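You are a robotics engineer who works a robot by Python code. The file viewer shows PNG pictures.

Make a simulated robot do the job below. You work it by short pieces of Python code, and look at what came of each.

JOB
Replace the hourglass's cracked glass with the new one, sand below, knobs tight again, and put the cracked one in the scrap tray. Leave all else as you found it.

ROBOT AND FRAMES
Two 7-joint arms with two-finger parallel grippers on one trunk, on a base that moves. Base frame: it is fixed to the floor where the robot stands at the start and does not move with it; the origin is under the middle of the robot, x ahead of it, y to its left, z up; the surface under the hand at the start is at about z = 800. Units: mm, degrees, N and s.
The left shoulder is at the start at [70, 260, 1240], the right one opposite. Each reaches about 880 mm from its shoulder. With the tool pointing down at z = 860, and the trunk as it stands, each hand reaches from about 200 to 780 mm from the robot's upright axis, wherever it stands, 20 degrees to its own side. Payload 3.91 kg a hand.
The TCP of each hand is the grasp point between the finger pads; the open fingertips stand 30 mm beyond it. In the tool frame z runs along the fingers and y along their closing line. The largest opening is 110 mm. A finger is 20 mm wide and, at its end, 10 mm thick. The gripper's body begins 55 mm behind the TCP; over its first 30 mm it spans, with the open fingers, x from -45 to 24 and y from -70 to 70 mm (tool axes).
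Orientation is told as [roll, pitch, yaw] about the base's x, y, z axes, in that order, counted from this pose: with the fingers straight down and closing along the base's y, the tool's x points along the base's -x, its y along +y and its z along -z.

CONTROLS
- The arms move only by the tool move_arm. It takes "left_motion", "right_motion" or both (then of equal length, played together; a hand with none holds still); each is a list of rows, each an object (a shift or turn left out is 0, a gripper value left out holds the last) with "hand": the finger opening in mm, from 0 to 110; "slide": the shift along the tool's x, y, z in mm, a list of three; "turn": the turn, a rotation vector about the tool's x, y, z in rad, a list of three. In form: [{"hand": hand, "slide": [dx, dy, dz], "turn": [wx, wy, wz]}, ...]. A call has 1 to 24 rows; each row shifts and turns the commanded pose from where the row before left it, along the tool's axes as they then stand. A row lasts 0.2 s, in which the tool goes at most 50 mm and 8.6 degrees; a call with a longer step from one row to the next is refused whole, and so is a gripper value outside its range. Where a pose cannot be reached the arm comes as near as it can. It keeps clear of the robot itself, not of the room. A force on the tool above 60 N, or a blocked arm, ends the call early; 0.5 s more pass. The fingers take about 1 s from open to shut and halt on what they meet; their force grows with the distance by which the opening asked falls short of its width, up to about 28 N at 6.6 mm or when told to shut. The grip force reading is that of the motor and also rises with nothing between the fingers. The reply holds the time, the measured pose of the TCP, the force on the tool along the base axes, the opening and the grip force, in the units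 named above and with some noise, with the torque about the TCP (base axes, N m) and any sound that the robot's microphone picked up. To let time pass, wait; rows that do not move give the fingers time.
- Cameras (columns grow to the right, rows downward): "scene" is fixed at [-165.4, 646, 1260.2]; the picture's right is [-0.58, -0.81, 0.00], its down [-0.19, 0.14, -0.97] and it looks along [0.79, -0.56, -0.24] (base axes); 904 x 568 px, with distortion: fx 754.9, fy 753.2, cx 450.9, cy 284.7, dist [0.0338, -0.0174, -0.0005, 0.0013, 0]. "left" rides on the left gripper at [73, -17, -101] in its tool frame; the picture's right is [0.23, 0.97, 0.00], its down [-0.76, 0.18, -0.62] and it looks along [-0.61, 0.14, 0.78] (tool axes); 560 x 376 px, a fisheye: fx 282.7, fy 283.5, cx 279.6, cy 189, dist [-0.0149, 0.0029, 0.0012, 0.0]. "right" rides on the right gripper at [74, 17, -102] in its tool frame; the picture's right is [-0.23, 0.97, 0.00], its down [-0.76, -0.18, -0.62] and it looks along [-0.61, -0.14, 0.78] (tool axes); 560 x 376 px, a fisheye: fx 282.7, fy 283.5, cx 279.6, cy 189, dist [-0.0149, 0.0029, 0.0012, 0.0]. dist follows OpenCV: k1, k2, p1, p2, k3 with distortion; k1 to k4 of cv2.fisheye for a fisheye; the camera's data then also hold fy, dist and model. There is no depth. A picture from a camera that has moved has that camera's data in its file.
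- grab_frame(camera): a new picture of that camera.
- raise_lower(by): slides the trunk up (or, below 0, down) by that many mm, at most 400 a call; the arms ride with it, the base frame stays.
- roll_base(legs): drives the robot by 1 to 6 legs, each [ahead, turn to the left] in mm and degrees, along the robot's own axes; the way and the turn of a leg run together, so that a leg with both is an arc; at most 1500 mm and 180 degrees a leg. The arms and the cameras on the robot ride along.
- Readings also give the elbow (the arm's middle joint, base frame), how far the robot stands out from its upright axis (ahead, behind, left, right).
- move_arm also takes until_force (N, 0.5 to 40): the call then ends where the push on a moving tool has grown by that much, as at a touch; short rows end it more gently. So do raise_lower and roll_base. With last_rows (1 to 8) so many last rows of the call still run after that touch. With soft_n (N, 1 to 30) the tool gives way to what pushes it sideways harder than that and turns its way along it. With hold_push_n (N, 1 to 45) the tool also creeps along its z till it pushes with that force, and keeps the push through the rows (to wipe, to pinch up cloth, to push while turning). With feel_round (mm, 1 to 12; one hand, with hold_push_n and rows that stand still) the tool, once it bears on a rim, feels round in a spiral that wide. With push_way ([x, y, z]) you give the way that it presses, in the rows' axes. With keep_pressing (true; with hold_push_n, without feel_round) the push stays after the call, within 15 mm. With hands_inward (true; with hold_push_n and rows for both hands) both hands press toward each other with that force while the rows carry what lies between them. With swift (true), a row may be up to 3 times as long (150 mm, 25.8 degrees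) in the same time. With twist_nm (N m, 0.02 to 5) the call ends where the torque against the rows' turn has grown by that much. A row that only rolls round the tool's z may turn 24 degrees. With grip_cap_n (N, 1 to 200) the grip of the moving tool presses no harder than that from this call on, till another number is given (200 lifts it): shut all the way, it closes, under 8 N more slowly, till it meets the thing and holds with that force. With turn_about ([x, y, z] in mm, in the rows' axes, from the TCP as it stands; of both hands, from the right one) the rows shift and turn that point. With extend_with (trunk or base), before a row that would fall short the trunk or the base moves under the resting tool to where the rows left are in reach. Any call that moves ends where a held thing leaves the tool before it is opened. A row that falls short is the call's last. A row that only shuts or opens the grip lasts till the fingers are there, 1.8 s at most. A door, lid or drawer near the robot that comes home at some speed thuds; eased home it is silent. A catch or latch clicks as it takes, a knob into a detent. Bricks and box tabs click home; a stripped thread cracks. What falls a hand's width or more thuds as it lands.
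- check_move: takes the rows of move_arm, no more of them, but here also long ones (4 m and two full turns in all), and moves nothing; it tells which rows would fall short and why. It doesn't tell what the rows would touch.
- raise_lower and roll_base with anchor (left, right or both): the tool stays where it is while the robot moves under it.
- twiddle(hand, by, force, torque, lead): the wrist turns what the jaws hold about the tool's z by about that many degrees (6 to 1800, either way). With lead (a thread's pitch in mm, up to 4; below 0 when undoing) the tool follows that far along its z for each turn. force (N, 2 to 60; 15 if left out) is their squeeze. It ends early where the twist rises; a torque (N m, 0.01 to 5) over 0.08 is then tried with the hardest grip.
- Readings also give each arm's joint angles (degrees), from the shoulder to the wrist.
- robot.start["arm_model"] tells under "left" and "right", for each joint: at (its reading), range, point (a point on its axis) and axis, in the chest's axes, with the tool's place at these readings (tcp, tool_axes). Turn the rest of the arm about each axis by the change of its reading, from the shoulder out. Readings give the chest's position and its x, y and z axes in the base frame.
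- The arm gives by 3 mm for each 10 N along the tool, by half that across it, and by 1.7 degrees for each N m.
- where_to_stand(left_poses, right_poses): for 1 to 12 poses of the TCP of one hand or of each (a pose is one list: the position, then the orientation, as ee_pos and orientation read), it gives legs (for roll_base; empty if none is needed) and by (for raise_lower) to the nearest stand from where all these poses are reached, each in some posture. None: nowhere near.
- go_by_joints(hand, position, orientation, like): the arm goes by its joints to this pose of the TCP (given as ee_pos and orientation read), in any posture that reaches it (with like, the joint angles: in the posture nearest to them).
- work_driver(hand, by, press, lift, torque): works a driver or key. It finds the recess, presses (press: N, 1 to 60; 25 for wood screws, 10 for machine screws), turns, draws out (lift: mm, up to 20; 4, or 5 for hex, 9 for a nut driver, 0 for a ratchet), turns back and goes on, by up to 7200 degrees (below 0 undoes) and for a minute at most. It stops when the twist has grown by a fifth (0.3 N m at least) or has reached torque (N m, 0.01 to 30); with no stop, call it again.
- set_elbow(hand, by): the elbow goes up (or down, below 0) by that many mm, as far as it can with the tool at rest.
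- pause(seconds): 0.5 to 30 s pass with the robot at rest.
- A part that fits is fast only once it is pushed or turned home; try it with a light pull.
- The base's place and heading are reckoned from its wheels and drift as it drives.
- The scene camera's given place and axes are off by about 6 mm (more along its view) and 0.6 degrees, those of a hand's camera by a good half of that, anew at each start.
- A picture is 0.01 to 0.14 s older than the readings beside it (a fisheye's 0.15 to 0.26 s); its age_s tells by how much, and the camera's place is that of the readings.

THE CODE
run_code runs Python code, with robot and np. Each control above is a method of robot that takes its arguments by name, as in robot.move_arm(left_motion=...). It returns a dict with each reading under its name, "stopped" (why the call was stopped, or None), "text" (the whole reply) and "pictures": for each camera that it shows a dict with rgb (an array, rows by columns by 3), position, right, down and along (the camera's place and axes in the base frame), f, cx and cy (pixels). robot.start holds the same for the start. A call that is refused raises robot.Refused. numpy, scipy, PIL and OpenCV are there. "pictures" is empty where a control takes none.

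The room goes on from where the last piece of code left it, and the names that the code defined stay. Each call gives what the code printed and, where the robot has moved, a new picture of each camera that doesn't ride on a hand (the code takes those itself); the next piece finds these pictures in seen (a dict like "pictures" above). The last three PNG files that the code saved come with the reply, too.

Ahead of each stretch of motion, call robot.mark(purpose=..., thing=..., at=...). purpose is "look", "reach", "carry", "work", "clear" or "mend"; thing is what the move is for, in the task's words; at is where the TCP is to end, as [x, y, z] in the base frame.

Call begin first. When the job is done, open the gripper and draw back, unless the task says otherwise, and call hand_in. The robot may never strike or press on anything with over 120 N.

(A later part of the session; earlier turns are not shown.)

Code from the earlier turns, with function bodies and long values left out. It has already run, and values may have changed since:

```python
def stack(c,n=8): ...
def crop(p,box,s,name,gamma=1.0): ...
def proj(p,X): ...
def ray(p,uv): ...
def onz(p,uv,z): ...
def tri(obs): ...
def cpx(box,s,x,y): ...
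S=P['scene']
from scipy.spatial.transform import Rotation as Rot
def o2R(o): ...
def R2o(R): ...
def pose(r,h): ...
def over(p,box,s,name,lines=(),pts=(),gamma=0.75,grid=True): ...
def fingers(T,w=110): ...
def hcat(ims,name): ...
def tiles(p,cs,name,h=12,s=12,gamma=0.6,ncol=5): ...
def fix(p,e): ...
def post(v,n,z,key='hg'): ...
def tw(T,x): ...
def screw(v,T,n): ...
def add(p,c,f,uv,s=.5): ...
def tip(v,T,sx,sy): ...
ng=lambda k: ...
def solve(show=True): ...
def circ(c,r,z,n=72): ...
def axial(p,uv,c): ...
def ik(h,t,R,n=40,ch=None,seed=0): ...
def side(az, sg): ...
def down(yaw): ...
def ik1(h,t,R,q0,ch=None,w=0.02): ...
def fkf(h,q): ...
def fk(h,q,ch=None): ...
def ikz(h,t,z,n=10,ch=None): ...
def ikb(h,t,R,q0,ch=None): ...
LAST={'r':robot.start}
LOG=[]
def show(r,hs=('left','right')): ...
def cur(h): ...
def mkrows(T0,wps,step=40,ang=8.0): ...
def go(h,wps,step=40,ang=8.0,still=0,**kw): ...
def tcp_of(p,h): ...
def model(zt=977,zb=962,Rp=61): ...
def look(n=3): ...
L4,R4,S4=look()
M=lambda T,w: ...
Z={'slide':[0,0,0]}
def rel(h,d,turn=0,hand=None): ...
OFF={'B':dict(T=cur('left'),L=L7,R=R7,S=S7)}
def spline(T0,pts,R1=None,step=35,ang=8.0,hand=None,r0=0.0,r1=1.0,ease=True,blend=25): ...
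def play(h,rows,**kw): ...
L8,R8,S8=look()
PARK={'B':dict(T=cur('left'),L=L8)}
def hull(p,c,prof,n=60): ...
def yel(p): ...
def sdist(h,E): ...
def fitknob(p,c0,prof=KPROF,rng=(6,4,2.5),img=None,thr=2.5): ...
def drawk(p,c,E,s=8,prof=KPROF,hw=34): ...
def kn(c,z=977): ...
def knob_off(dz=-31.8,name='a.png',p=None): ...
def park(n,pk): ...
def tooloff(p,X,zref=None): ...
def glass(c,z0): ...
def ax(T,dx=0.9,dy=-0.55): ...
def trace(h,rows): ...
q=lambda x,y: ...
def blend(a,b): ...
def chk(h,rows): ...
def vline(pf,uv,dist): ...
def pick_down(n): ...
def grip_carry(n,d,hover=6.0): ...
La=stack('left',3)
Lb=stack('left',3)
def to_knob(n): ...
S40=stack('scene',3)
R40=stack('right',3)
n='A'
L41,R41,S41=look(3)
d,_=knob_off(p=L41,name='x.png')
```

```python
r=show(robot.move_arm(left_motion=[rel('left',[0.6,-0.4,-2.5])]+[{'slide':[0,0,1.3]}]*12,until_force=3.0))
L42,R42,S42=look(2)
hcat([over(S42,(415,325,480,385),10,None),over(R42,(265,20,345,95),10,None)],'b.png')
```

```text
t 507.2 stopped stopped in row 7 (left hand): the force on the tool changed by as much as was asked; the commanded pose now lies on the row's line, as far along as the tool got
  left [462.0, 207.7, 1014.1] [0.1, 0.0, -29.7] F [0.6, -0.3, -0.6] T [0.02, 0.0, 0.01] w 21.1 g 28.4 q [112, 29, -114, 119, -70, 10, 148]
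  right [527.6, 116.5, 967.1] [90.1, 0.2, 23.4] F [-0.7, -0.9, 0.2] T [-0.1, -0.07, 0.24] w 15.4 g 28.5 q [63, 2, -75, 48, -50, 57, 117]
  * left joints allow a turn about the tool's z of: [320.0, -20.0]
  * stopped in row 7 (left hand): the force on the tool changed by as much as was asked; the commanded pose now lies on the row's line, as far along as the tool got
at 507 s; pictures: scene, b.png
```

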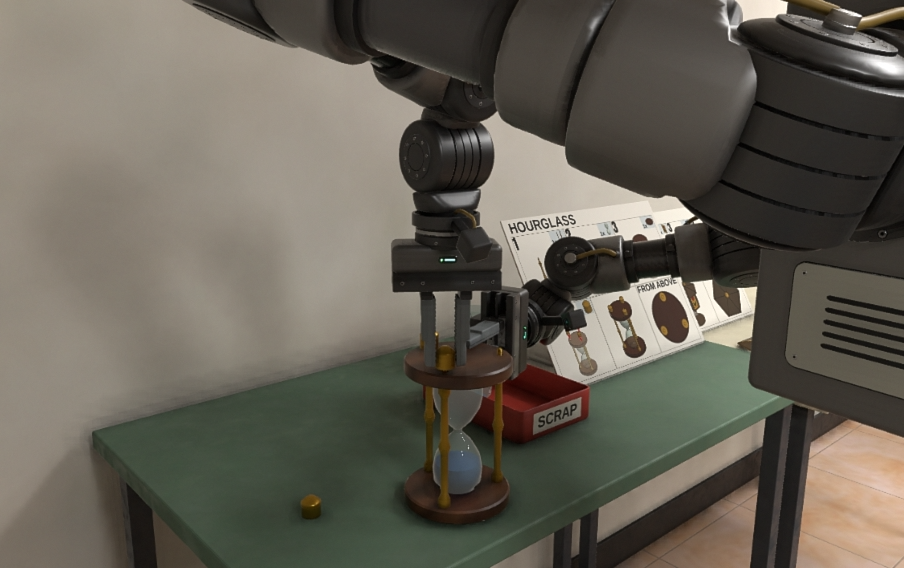

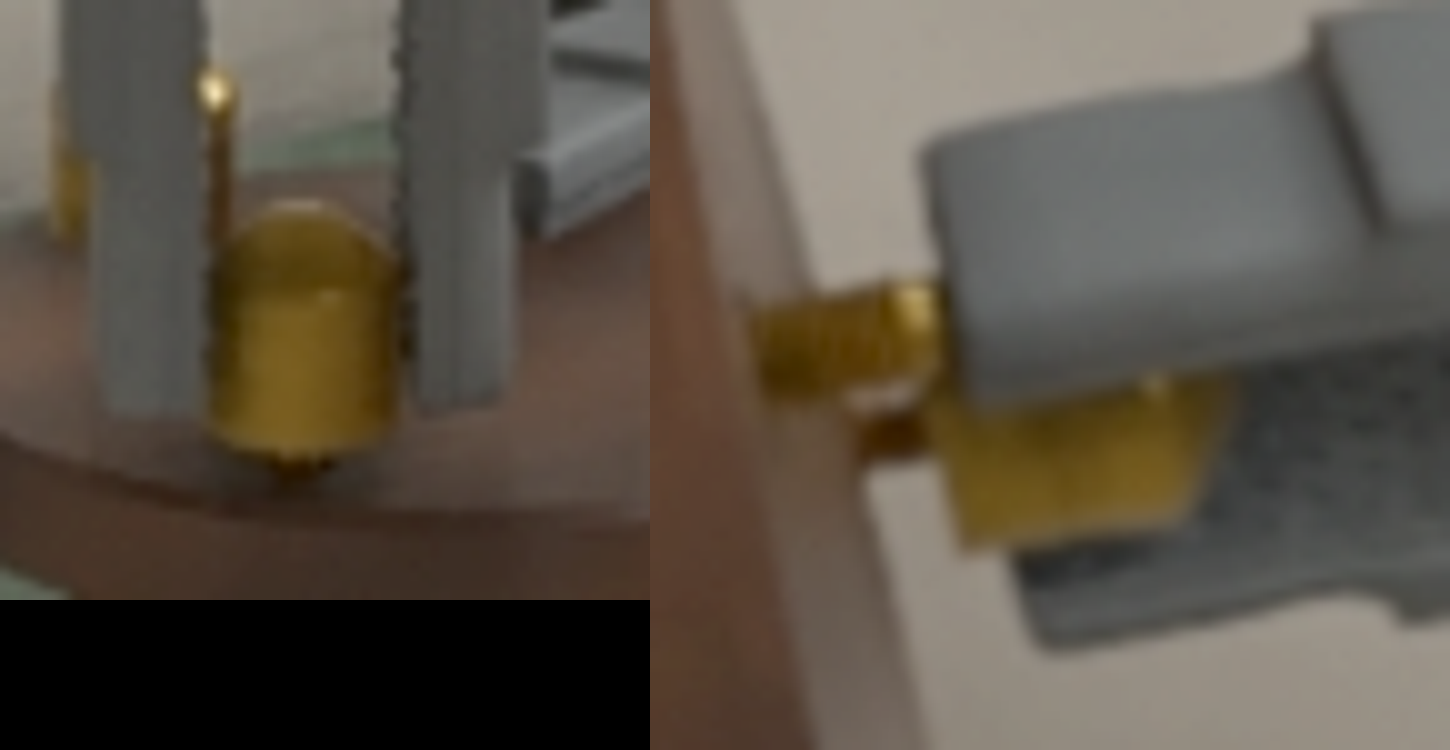

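```python
r=show(robot.move_arm(left_motion=[{'slide':[0,0,0.8]}]*7+[Z]*2,until_force=4.5))
L42,R42,S42=look(2)
hcat([over(S42,(415,325,480,385),10,None),over(R42,(265,20,345,95),10,None)],'b.png')
```

```text
t 508.8 stopped stopped in row 5 (left hand): the force on the tool changed by as much as was asked; the commanded pose now lies on the row's line, as far along as the tool got
  left [461.7, 206.8, 1012.4] [0.1, 0.0, -29.7] F [-0.7, 0.3, -0.4] T [0.04, 0.0, -0.02] w 21.1 g 27.8 q [111, 29, -114, 119, -70, 10, 148]
  right [527.3, 116.7, 967.2] [90.0, 0.2, 23.5] F [-1.7, -1.0, 0.1] T [0.0, 0.0, 0.08] w 15.4 g 28.0 q [63, 2, -75, 48, -50, 57, 117]
  * left joints allow a turn about the tool's z of: [320.0, -20.0]
  * stopped in row 5 (left hand): the force on the tool changed by as much as was asked; the commanded pose now lies on the row's line, as far along as the tool got
at 509 s; pictures: scene, b.png
```

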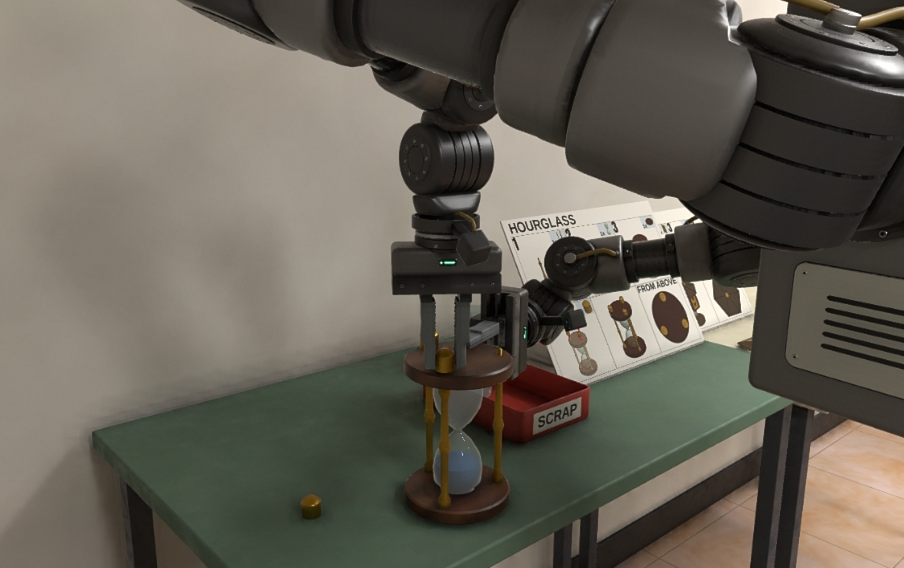

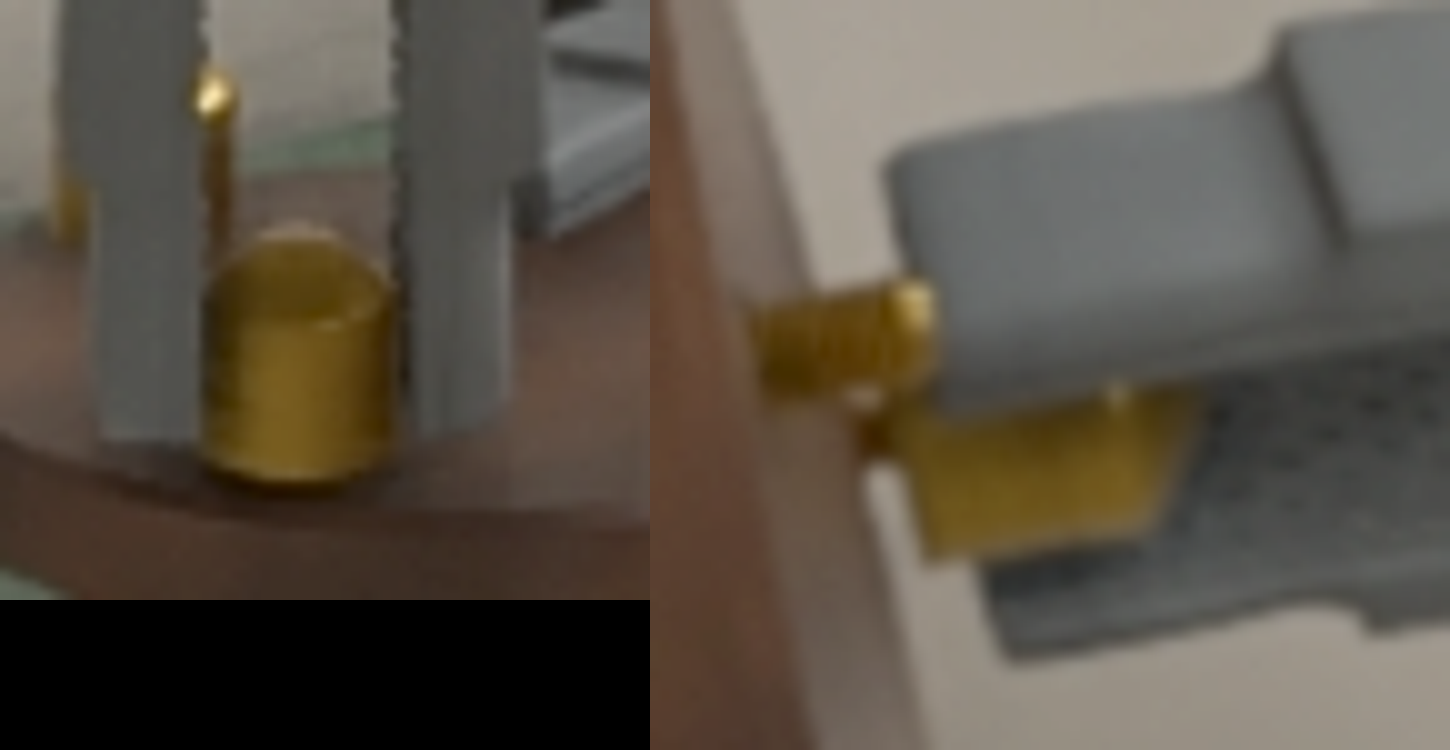

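```python
robot.mark(purpose='work',thing='knob',at=(cur('left')[0]-[0,0,3]).tolist())
r=show(robot.twiddle(hand='left',by=1260,force=15,lead=1.0,torque=0.2))
L43,R43,S43=look(2)
hcat([over(S43,(415,325,480,385),11,None),over(blend(S43,S8),(415,325,480,385),11,None)],'b.png')
hcat([over(R43,(265,20,345,95),10,None),over(blend(R43,R8),(265,20,345,95),10,None)],'c.png')
```

```text
t 573.8 stopped the twist at the wrist rose to the torque asked for
  left [463.4, 208.6, 1008.4] [-0.8, 0.4, 60.4] F [0.2, -0.2, 0.1] T [0.02, -0.03, -0.03] w 34.1 g 0.0 q [100, 33, -97, 118, -84, 6, -124]
  right [527.5, 116.8, 967.2] [89.9, 0.1, 23.4] F [-0.9, 1.6, -0.8] T [0.19, 0.09, -0.06] w 15.4 g 27.9 q [63, 2, -75, 48, -50, 57, 117]
  * fingers rolled: 1160.0
  * strokes: 8
  * stopped: the twist at the wrist rose to the torque asked for
at 574 s; pictures: scene, b.png, c.png
```

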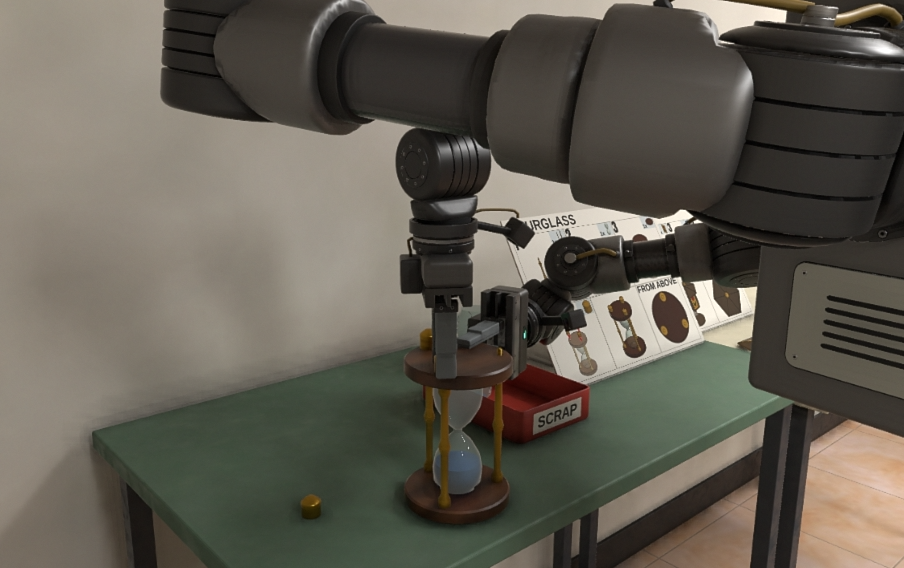

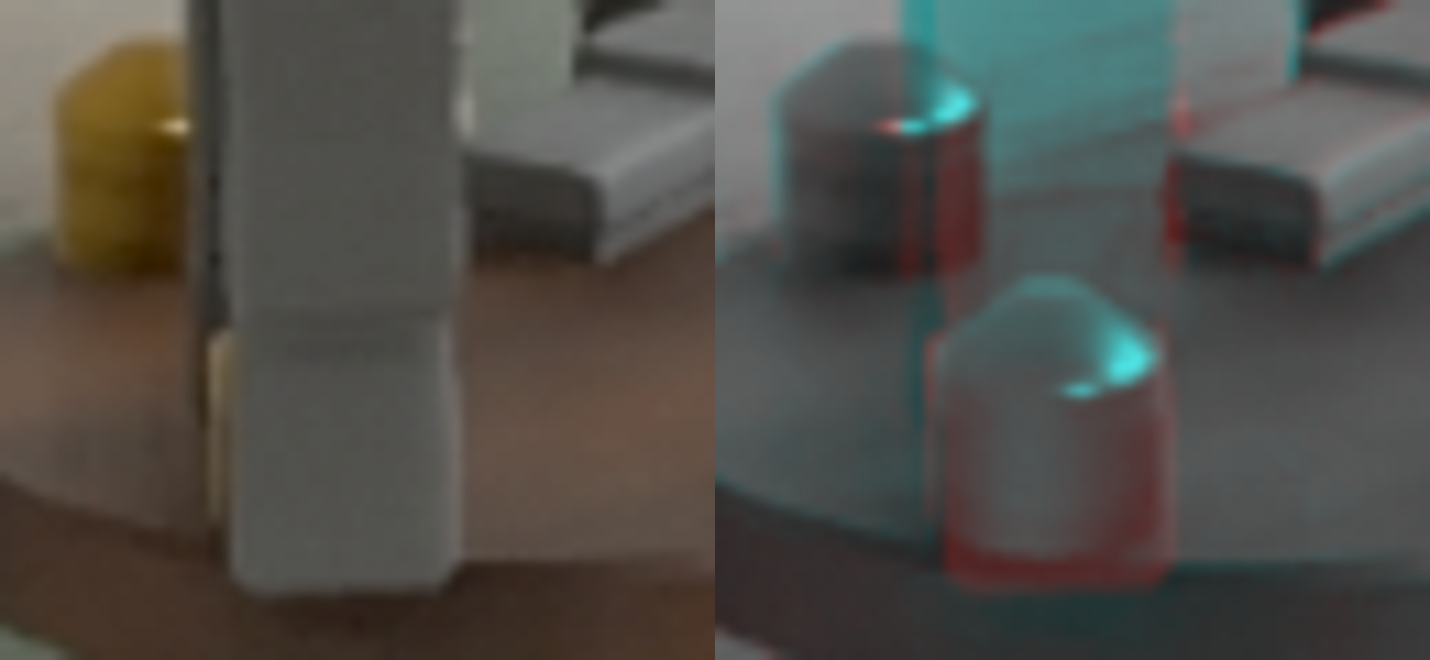

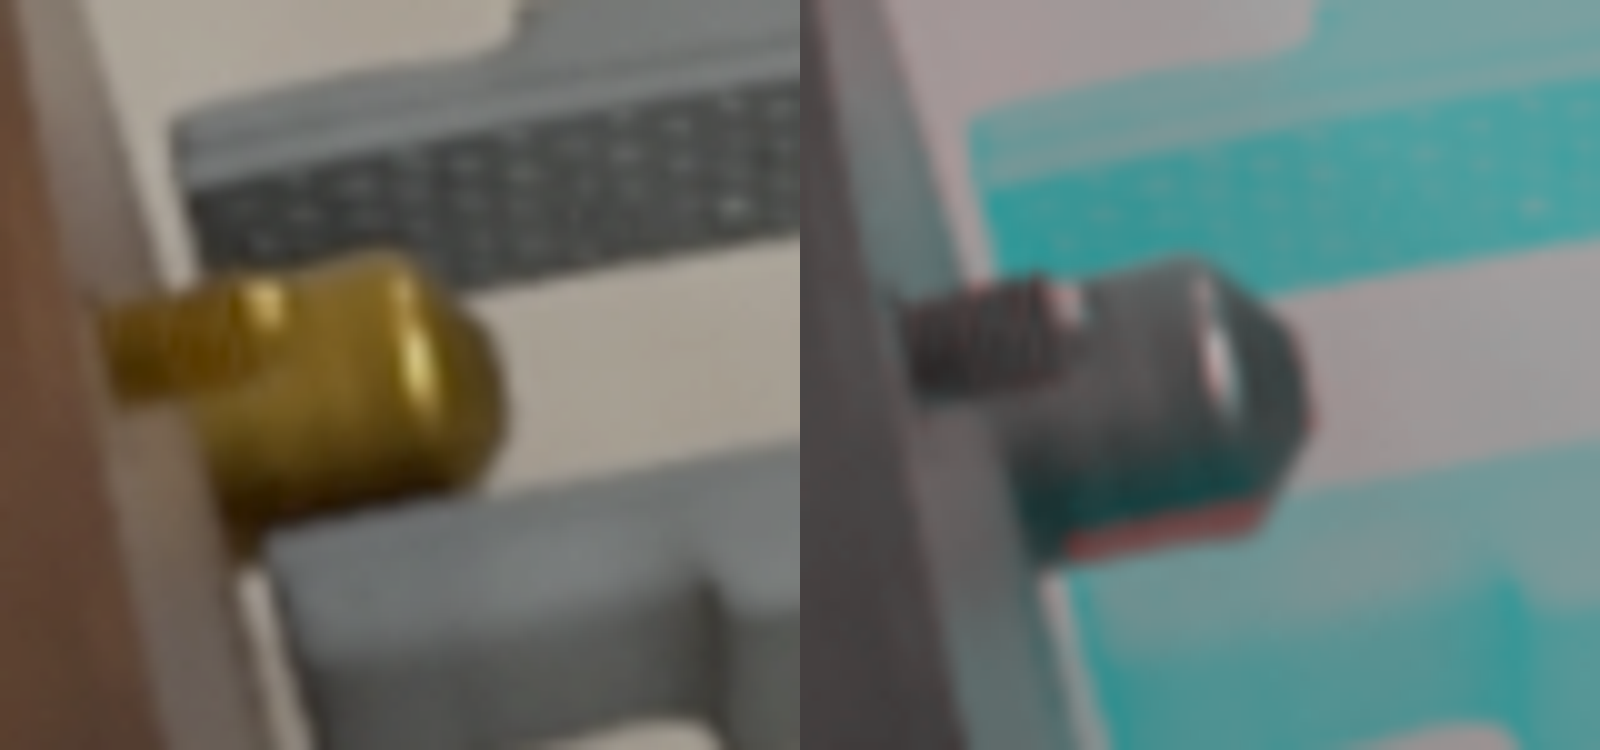

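```python
t,R=cur('left');pk=PARK['B']['T'][0];YB=185
robot.mark(purpose='clear',thing='knob',at=[t[0],t[1],1050])
rows=spline((t,R),[[t[0],t[1],1058],[pk[0],pk[1],1058],[pk[0],pk[1],866]],down(YB),step=42,ang=8.4,r0=.16,r1=.9,blend=[20,50],hand=33)
trace('left',rows)
robot.mark(purpose='reach',thing='knob',at=pk.tolist())
r=play('left',rows+[Z]*2)
t,R=cur('left');zg=833.4
d,p=knob_off(-31.8-(t[2]-zg))
tg=t+d*0.8;tg[2]=zg
r=play('left',spline((t,R),[tg+[0,0,20],tg],down(YB),step=10,hand=31,blend=4,r1=.5)+[Z]*3)
d,p=knob_off(-31.8-(cur('left')[0][2]-zg),name='b.png')
```

```text
[463, 209, 1016] 60; [463, 209, 1026] 60; [463, 209, 1038] 60; [466, 212, 1052] 66; [476, 224, 1058] 74; [488, 239, 1058] 82; [501, 255, 1058] 90; [515, 272, 1058] 98; [530, 290, 1058] 106; [544, 307, 1052] 114; [555, 320, 1036] 122; [558, 324, 1013] 130; [558, 324, 990] 138; [558, 324, 968] 146; [558, 324, 947] 154; [558, 324, 928] 162; [558, 324, 911] 170; [558, 324, 896] 178; [558, 324, 883] -175; [558, 324, 873] -175; [558, 324, 866] -175; 21
t 578.6 stopped None
  left [558.4, 324.7, 866.0] [0.0, -0.3, -175.0] F [0.2, -0.4, 0.5] T [0.01, -0.02, 0.02] w 33.0 g 0.1 q [91, 36, -116, 85, -65, 3, -35]
  right [527.5, 116.7, 967.2] [89.9, 0.1, 23.3] F [-0.6, -0.8, 1.1] T [0.04, 0.04, 0.12] w 15.4 g 27.9 q [63, 2, -75, 48, -50, 57, 117]
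  * left joints allow a turn about the tool's z of: [150.0, -210.0]
knob [558.3 325.5 802.8] tool [2.02, -0.58, 54.39] shift [1.11, 0.12, -0.0] -0.49 60
t 580.3 stopped None
  left [559.0, 324.9, 833.1] [0.0, 0.4, -175.1] F [-0.1, 0.3, -0.4] T [-0.03, 0.0, 0.01] w 31.1 g 0.1 q [87, 35, -117, 83, -62, 1, -37]
  right [527.5, 116.7, 967.2] [89.9, 0.1, 23.3] F [-0.5, 1.7, -0.3] T [0.09, 0.05, -0.07] w 15.4 g 27.9 q [63, 2, -75, 48, -50, 57, 117]
  * left joints allow a turn about the tool's z of: [140.0, -220.0]
knob [558.8 325.6 801.7] tool [1.4, -0.43, 21.51] shift [0.51, -0.07, 0.01] -0.77 58
at 580 s; pictures: scene, a.png, b.png
```

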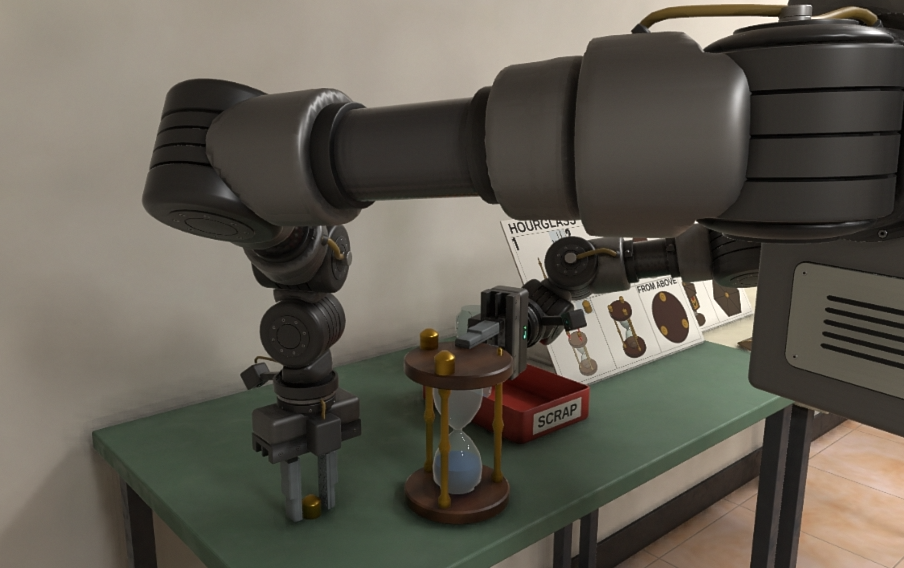

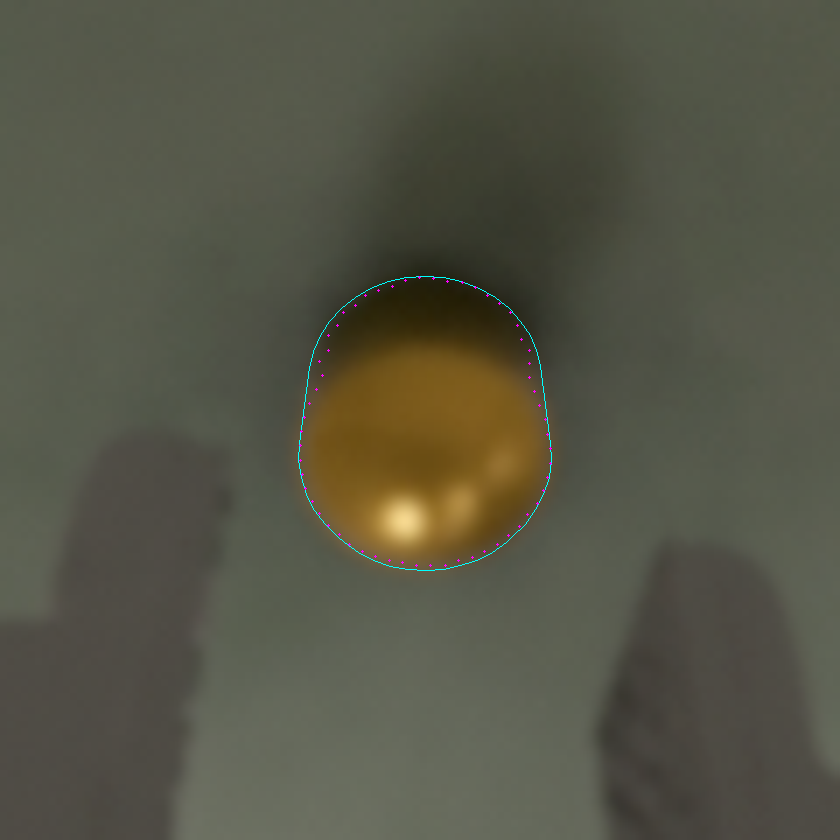

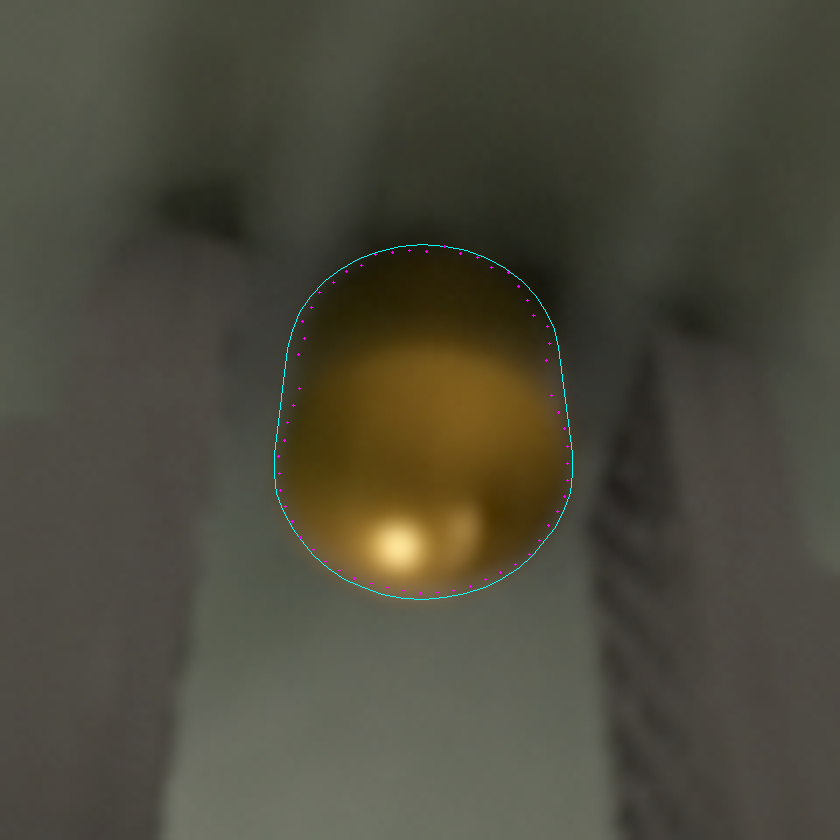

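```python
n='B'
r=show(robot.move_arm(left_motion=[rel('left',d*0.7,0,27),{'hand':0},Z]),['left'])
if 19<r['left_width']<23:
    t,R=cur('left');to,Ro=OFF[n]['T'];xy=np.array([472.6,123.8])
    robot.mark(purpose='carry',thing='knob',at=[xy[0],xy[1],1012])
    rows=spline((t,R),[[t[0],t[1],1060],[xy[0],xy[1],1060],[xy[0],xy[1],1023.5]],down(-40),step=42,ang=8.4,r0=.12,r1=.93,blend=[50,20])
    trace('left',rows)
    r=play('left',rows+[Z]*3)
L44,R44,S44=look(3)
d,_=knob_off(p=L44,name='x.png')
hcat([over(S44,(470,310,535,370),11,None),over(R44,(262,10,342,90),10,None)],'b.png')
```

```text
t 581.5 stopped None
  left [559.0, 325.1, 832.9] [0.1, 0.4, -175.1] F [0.3, -0.2, 1.2] T [-0.01, 0.0, -0.01] w 21.4 g 27.7 q [87, 35, -117, 82, -62, 1, -37]
  * left joints allow a turn about the tool's z of: [140.0, -220.0]
[559, 325, 843] -175; [559, 325, 856] -175; [559, 325, 873] -170; [559, 325, 893] -162; [559, 325, 916] -153; [559, 325, 942] -145; [559, 325, 970] -137; [559, 325, 999] -128; [558, 323, 1030] -120; [551, 306, 1054] -112; [539, 278, 1060] -103; [527, 250, 1060] -95; [515, 223, 1060] -87; [504, 197, 1060] -78; [494, 174, 1060] -70; [485, 153, 1060] -62; [477, 134, 1059] -53; [473, 124, 1047] -45; [473, 124, 1033] -40; [473, 124, 1024] -40; 20
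t 586.2 stopped None
  left [473.7, 122.2, 1024.1] [0.0, 0.4, -39.8] F [-0.8, 0.2, -0.6] T [0.02, 0.01, 0.0] w 21.4 g 28.4 q [112, 16, -112, 112, -68, 14, 144]
  right [527.6, 116.6, 967.2] [89.9, 0.1, 23.3] F [-0.8, -0.8, 0.9] T [0.12, 0.1, -0.04] w 15.4 g 27.9 q [63, 3, -74, 49, -50, 57, 117]
  * left joints allow a turn about the tool's z of: [320.0, -30.0]
knob [473.4 122.  992.8] tool [0.74, -0.27, 21.81] shift [0.3, 0.11, -0.0] -0.4 45
at 586 s; pictures: scene, x.png, b.png
```

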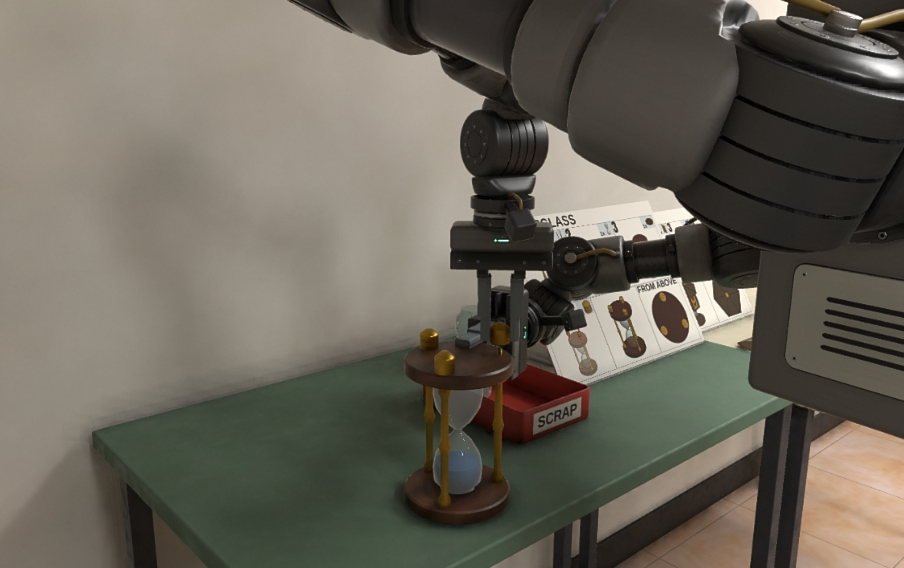

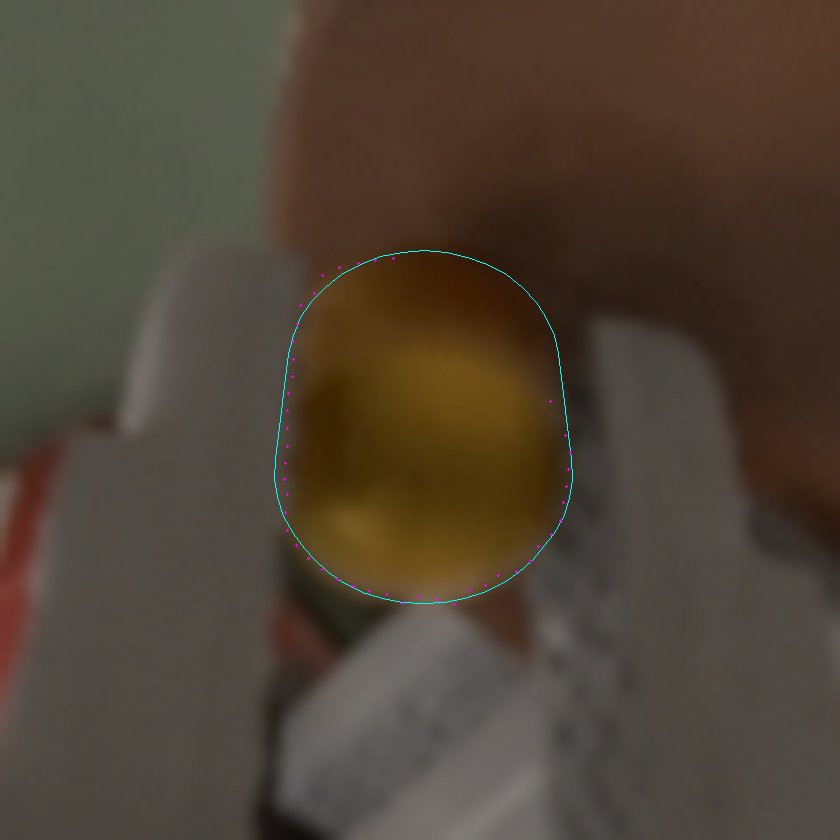

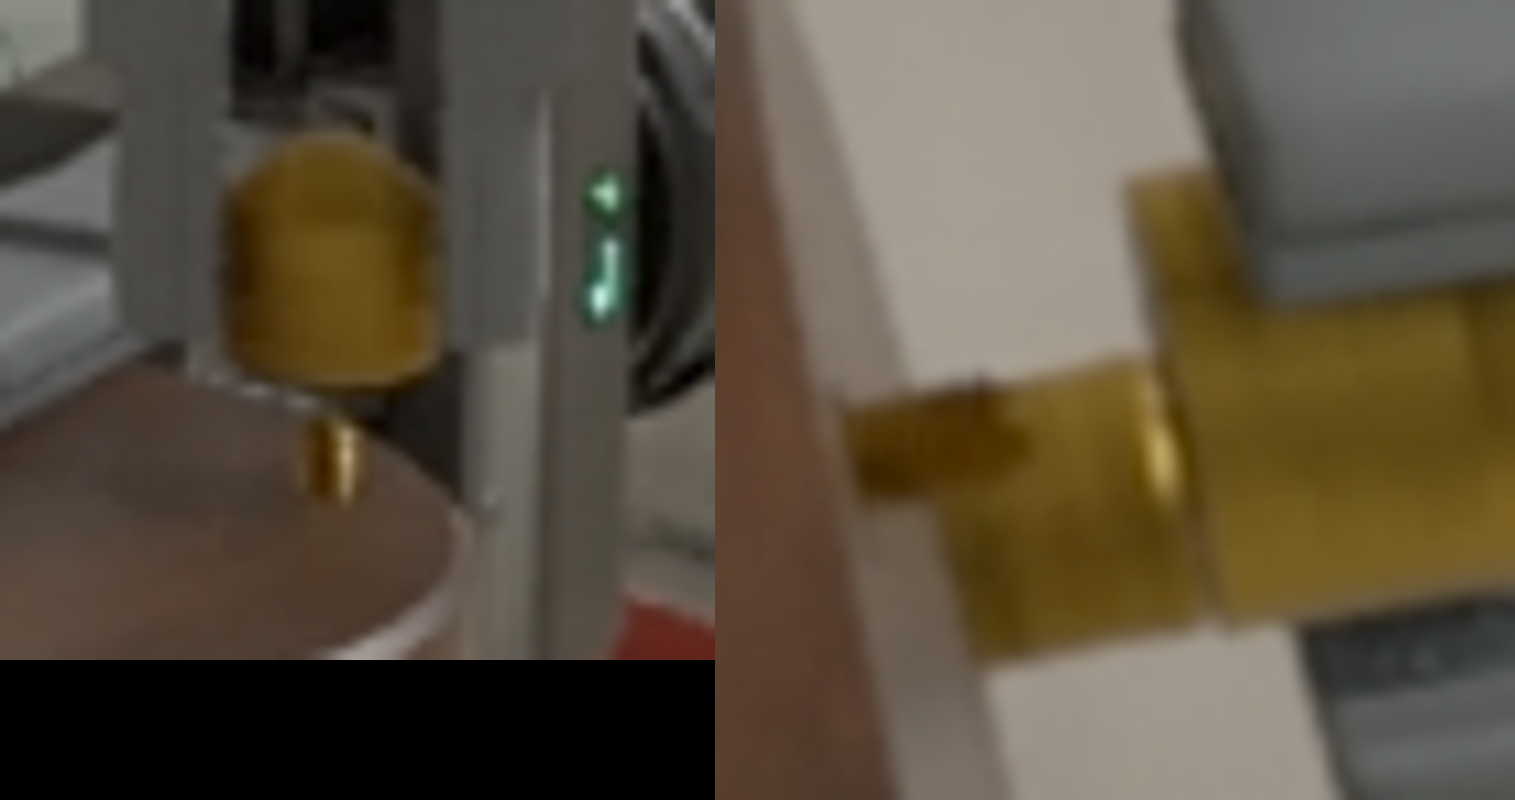

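```python
r=show(robot.move_arm(left_motion=[rel('left',[-1.0,0.65,-2.5])]+[{'slide':[0,0,1.2]}]*12,until_force=4.5))
L45,R45,S45=look(2)
hcat([over(S45,(470,310,535,370),11,None),over(R45,(262,10,342,90),10,None)],'b.png')
```

```text
t 588.6 stopped stopped in row 10 (left hand): the force on the tool changed by as much as was asked; the commanded pose now lies on the row's line, as far along as the tool got
  left [472.9, 125.0, 1012.1] [-0.1, 0.3, -39.8] F [-0.8, -0.9, -1.9] T [-0.01, -0.01, 0.05] w 21.4 g 27.5 q [111, 16, -113, 112, -68, 13, 144]
  right [527.4, 116.5, 967.2] [89.9, 0.2, 23.4] F [-1.4, -0.4, 0.1] T [0.0, 0.03, 0.08] w 15.4 g 27.7 q [63, 3, -74, 49, -50, 57, 117]
  * left joints allow a turn about the tool's z of: [320.0, -30.0]
  * stopped in row 10 (left hand): the force on the tool changed by as much as was asked; the commanded pose now lies on the row's line, as far along as the tool got
at 589 s; pictures: scene, b.png
```

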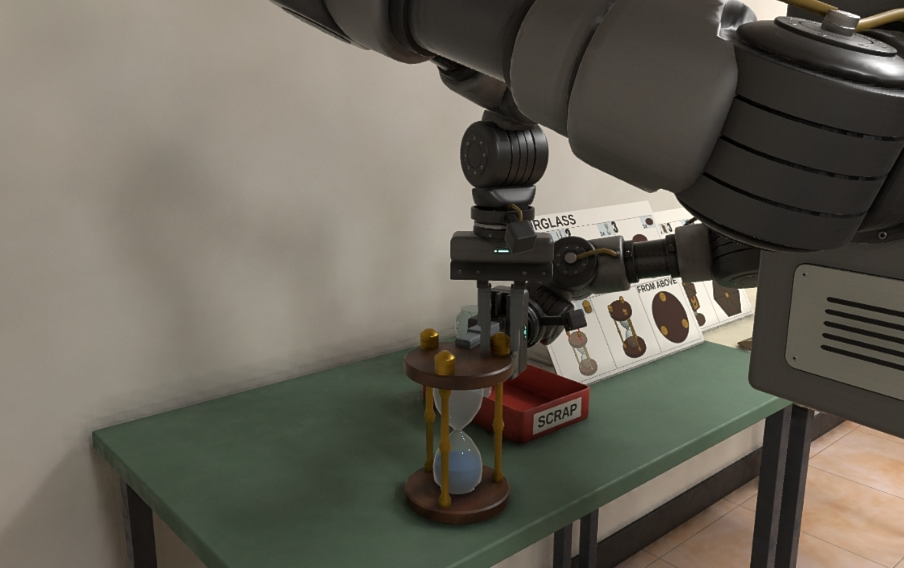

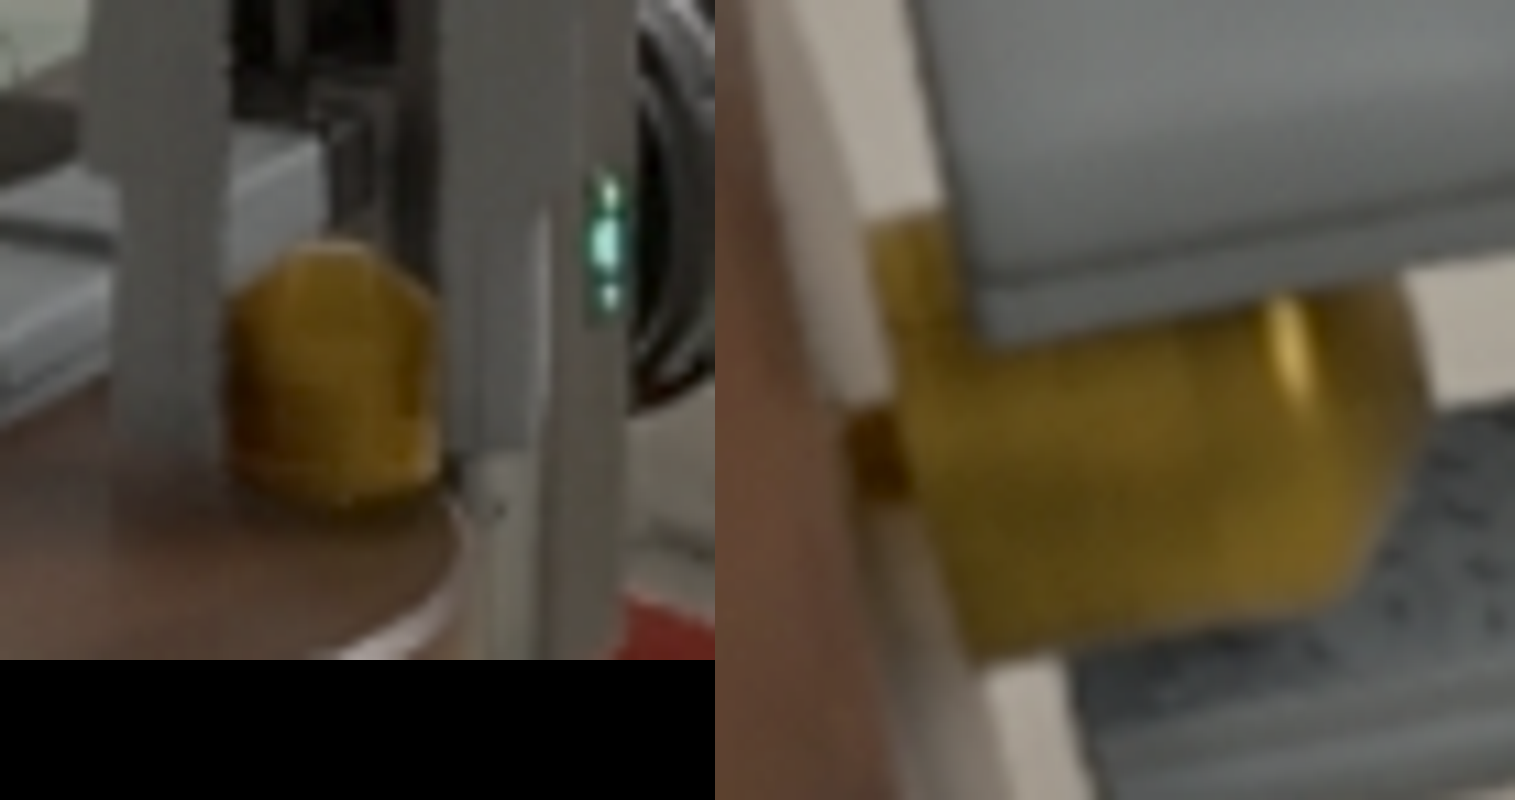

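```python
robot.mark(purpose='work',thing='knob',at=(cur('left')[0]-[0,0,3]).tolist())
r=show(robot.twiddle(hand='left',by=1260,force=15,lead=1.0,torque=0.2))
L46,R46,S46=look(2)
hcat([over(S46,(470,310,535,370),11,None),over(R46,(262,10,342,90),10,None)],'b.png')
over(blend(R46,R4),(250,0,350,100),9,'c.png')
```

```text
t 654.6 stopped the twist at the wrist rose to the torque asked for
  left [472.4, 123.0, 1010.1] [-0.3, -0.3, 87.1] F [-0.4, 0.6, 0.0] T [-0.04, 0.0, 0.0] w 34.2 g 0.1 q [101, 19, -99, 111, -82, 8, -91]
  right [527.6, 116.5, 967.1] [90.0, 0.1, 23.4] F [-1.1, 0.1, -0.6] T [0.23, 0.11, -0.11] w 15.4 g 28.3 q [63, 3, -74, 49, -50, 57, 117]
  * fingers rolled: 1127.0
  * strokes: 8
  * stopped: the twist at the wrist rose to the torque asked for
at 655 s; pictures: scene, b.png, c.png
```

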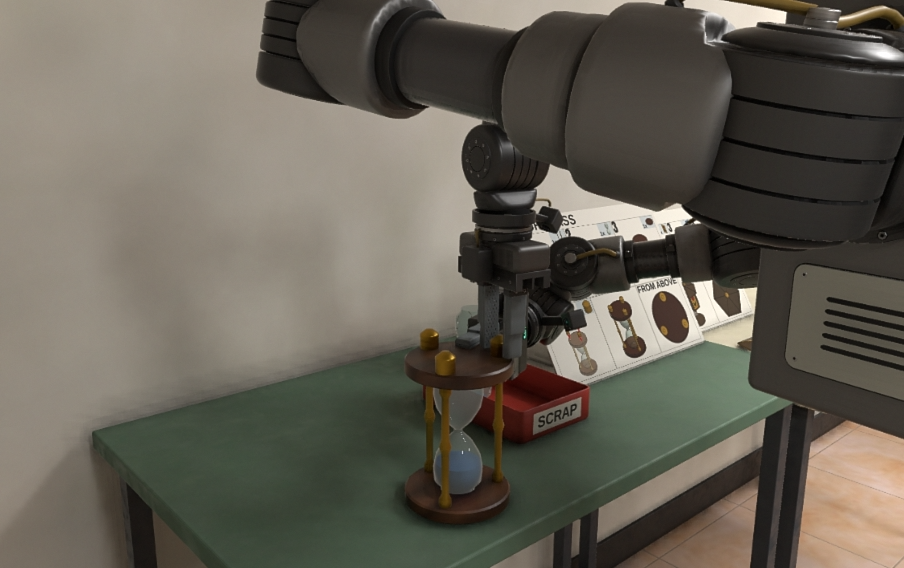

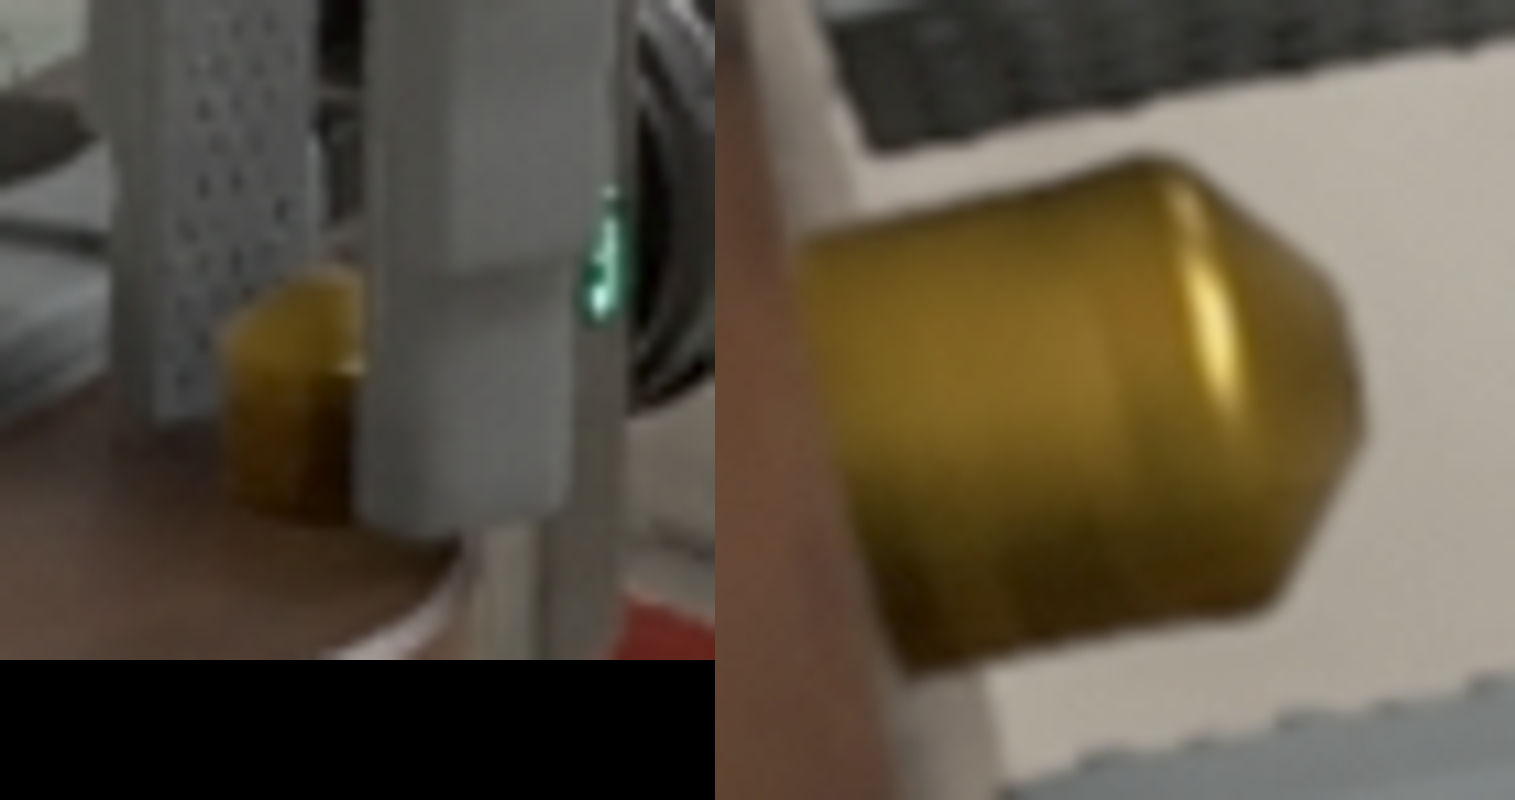

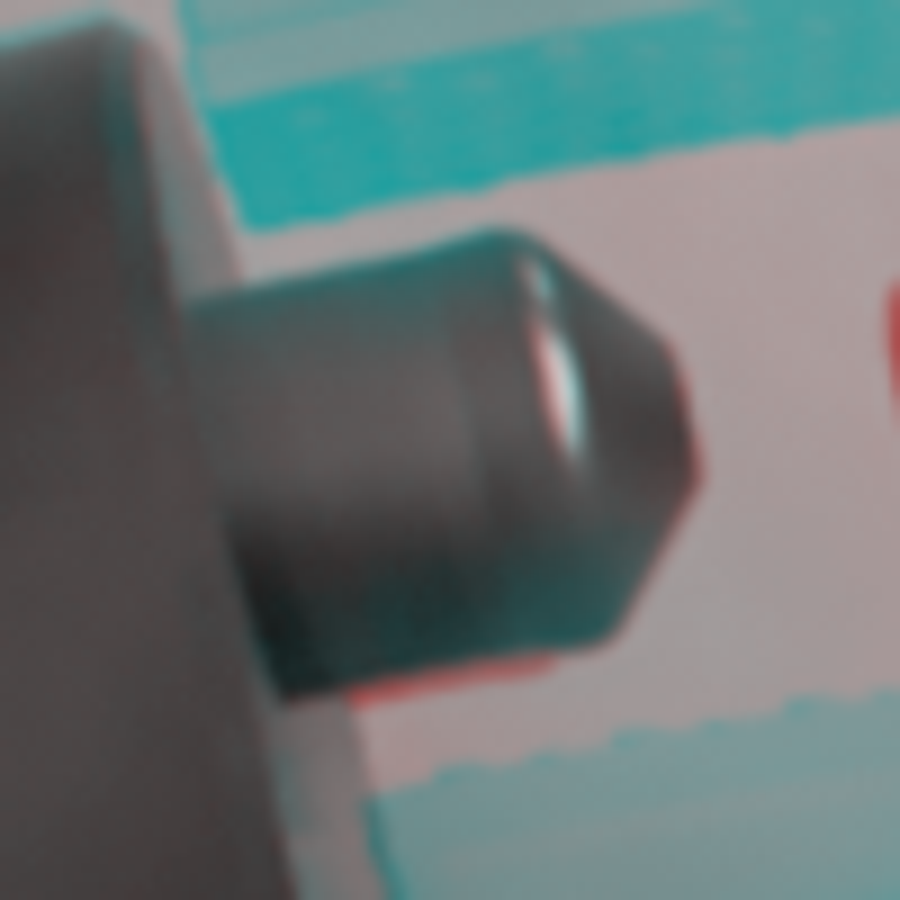

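```python
t,R=cur('left');e=np.array([460,330,1140.])
robot.mark(purpose='clear',thing='knob',at=e.tolist())
rows=spline((t,R),[[t[0],t[1],1110],e],None,step=42,blend=45,hand=lambda u:34 if u<.2 else 110)
r=play('left',rows)
t,R=cur('right');e=t-100*R[:,2]+[-25,0,100]
robot.mark(purpose='clear',thing="hourglass's top plate",at=e.tolist())
r=show(robot.move_arm(right_motion=[{'hand':20},{'hand':36}]),['right'])
t,R=cur('right')
rows=spline((t,R),[t-68*R[:,2],e],None,step=24,blend=18,hand=lambda u:36 if u<.55 else 110)
trace('right',rows);c=chk('right',rows);print(c)
if 'every row' in c: r=play('right',rows+[Z]*2)
L47,R47,S47=look(4)
hcat([over(S47,(380,280,600,535),4,None),over(blend(S47,S),(380,280,600,535),4,None)],'a.png')
crop(R47,(0,0,560,376),2.4,'b.png',.7);crop(L47,(0,0,560,376),2.4,'c.png',.7)
```

```text
t 657.1 stopped None
  left [461.9, 328.5, 1139.9] [-0.5, -0.4, 86.9] F [0.2, 0.1, 0.0] T [0.03, 0.03, 0.0] w 109.7 g 0.1 q [137, 42, -127, 117, -73, 28, -115]
  right [527.6, 116.4, 967.1] [90.0, 0.1, 23.4] F [-0.7, -0.4, -0.3] T [0.06, 0.01, 0.04] w 15.4 g 27.5 q [63, 2, -74, 48, -50, 57, 117]
  * left joints allow a turn about the tool's z of: [60.0, -280.0]
t 658.3 stopped None
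  right [528.0, 116.7, 966.8] [90.0, 0.1, 23.4] F [-0.8, 0.7, 1.1] T [-0.03, -0.01, -0.01] w 36.6 g 0.0 q [63, 2, -75, 48, -50, 57, 117]
  * right joints allow a turn about the tool's z of: [90.0, -360.0]
[531, 109, 967] 23; [537, 96, 967] 23; [544, 80, 967] 23; [552, 61, 969] 23; [552, 48, 987] 23; [550, 42, 1009] 23; [547, 36, 1029] 23; [545, 31, 1046] 23; [543, 27, 1059] 23; [542, 25, 1067] 23; 10
every row is in reach
t 660.9 stopped None
  left [462.1, 328.4, 1139.8] [-0.5, -0.4, 87.0] F [-0.4, -0.1, -0.8] T [0.03, -0.02, -0.02] w 109.7 g 0.1 q [137, 42, -127, 117, -73, 28, -115]
  right [542.9, 25.3, 1068.4] [89.7, 0.3, 23.1] F [0.1, -0.6, -0.7] T [0.03, 0.02, 0.02] w 110.0 g 0.2 q [65, 16, -60, 67, -60, 52, 125]
  * right joints allow a turn about the tool's z of: [60.0, -360.0]
at 661 s; pictures: scene, a.png, b.png, c.png
```

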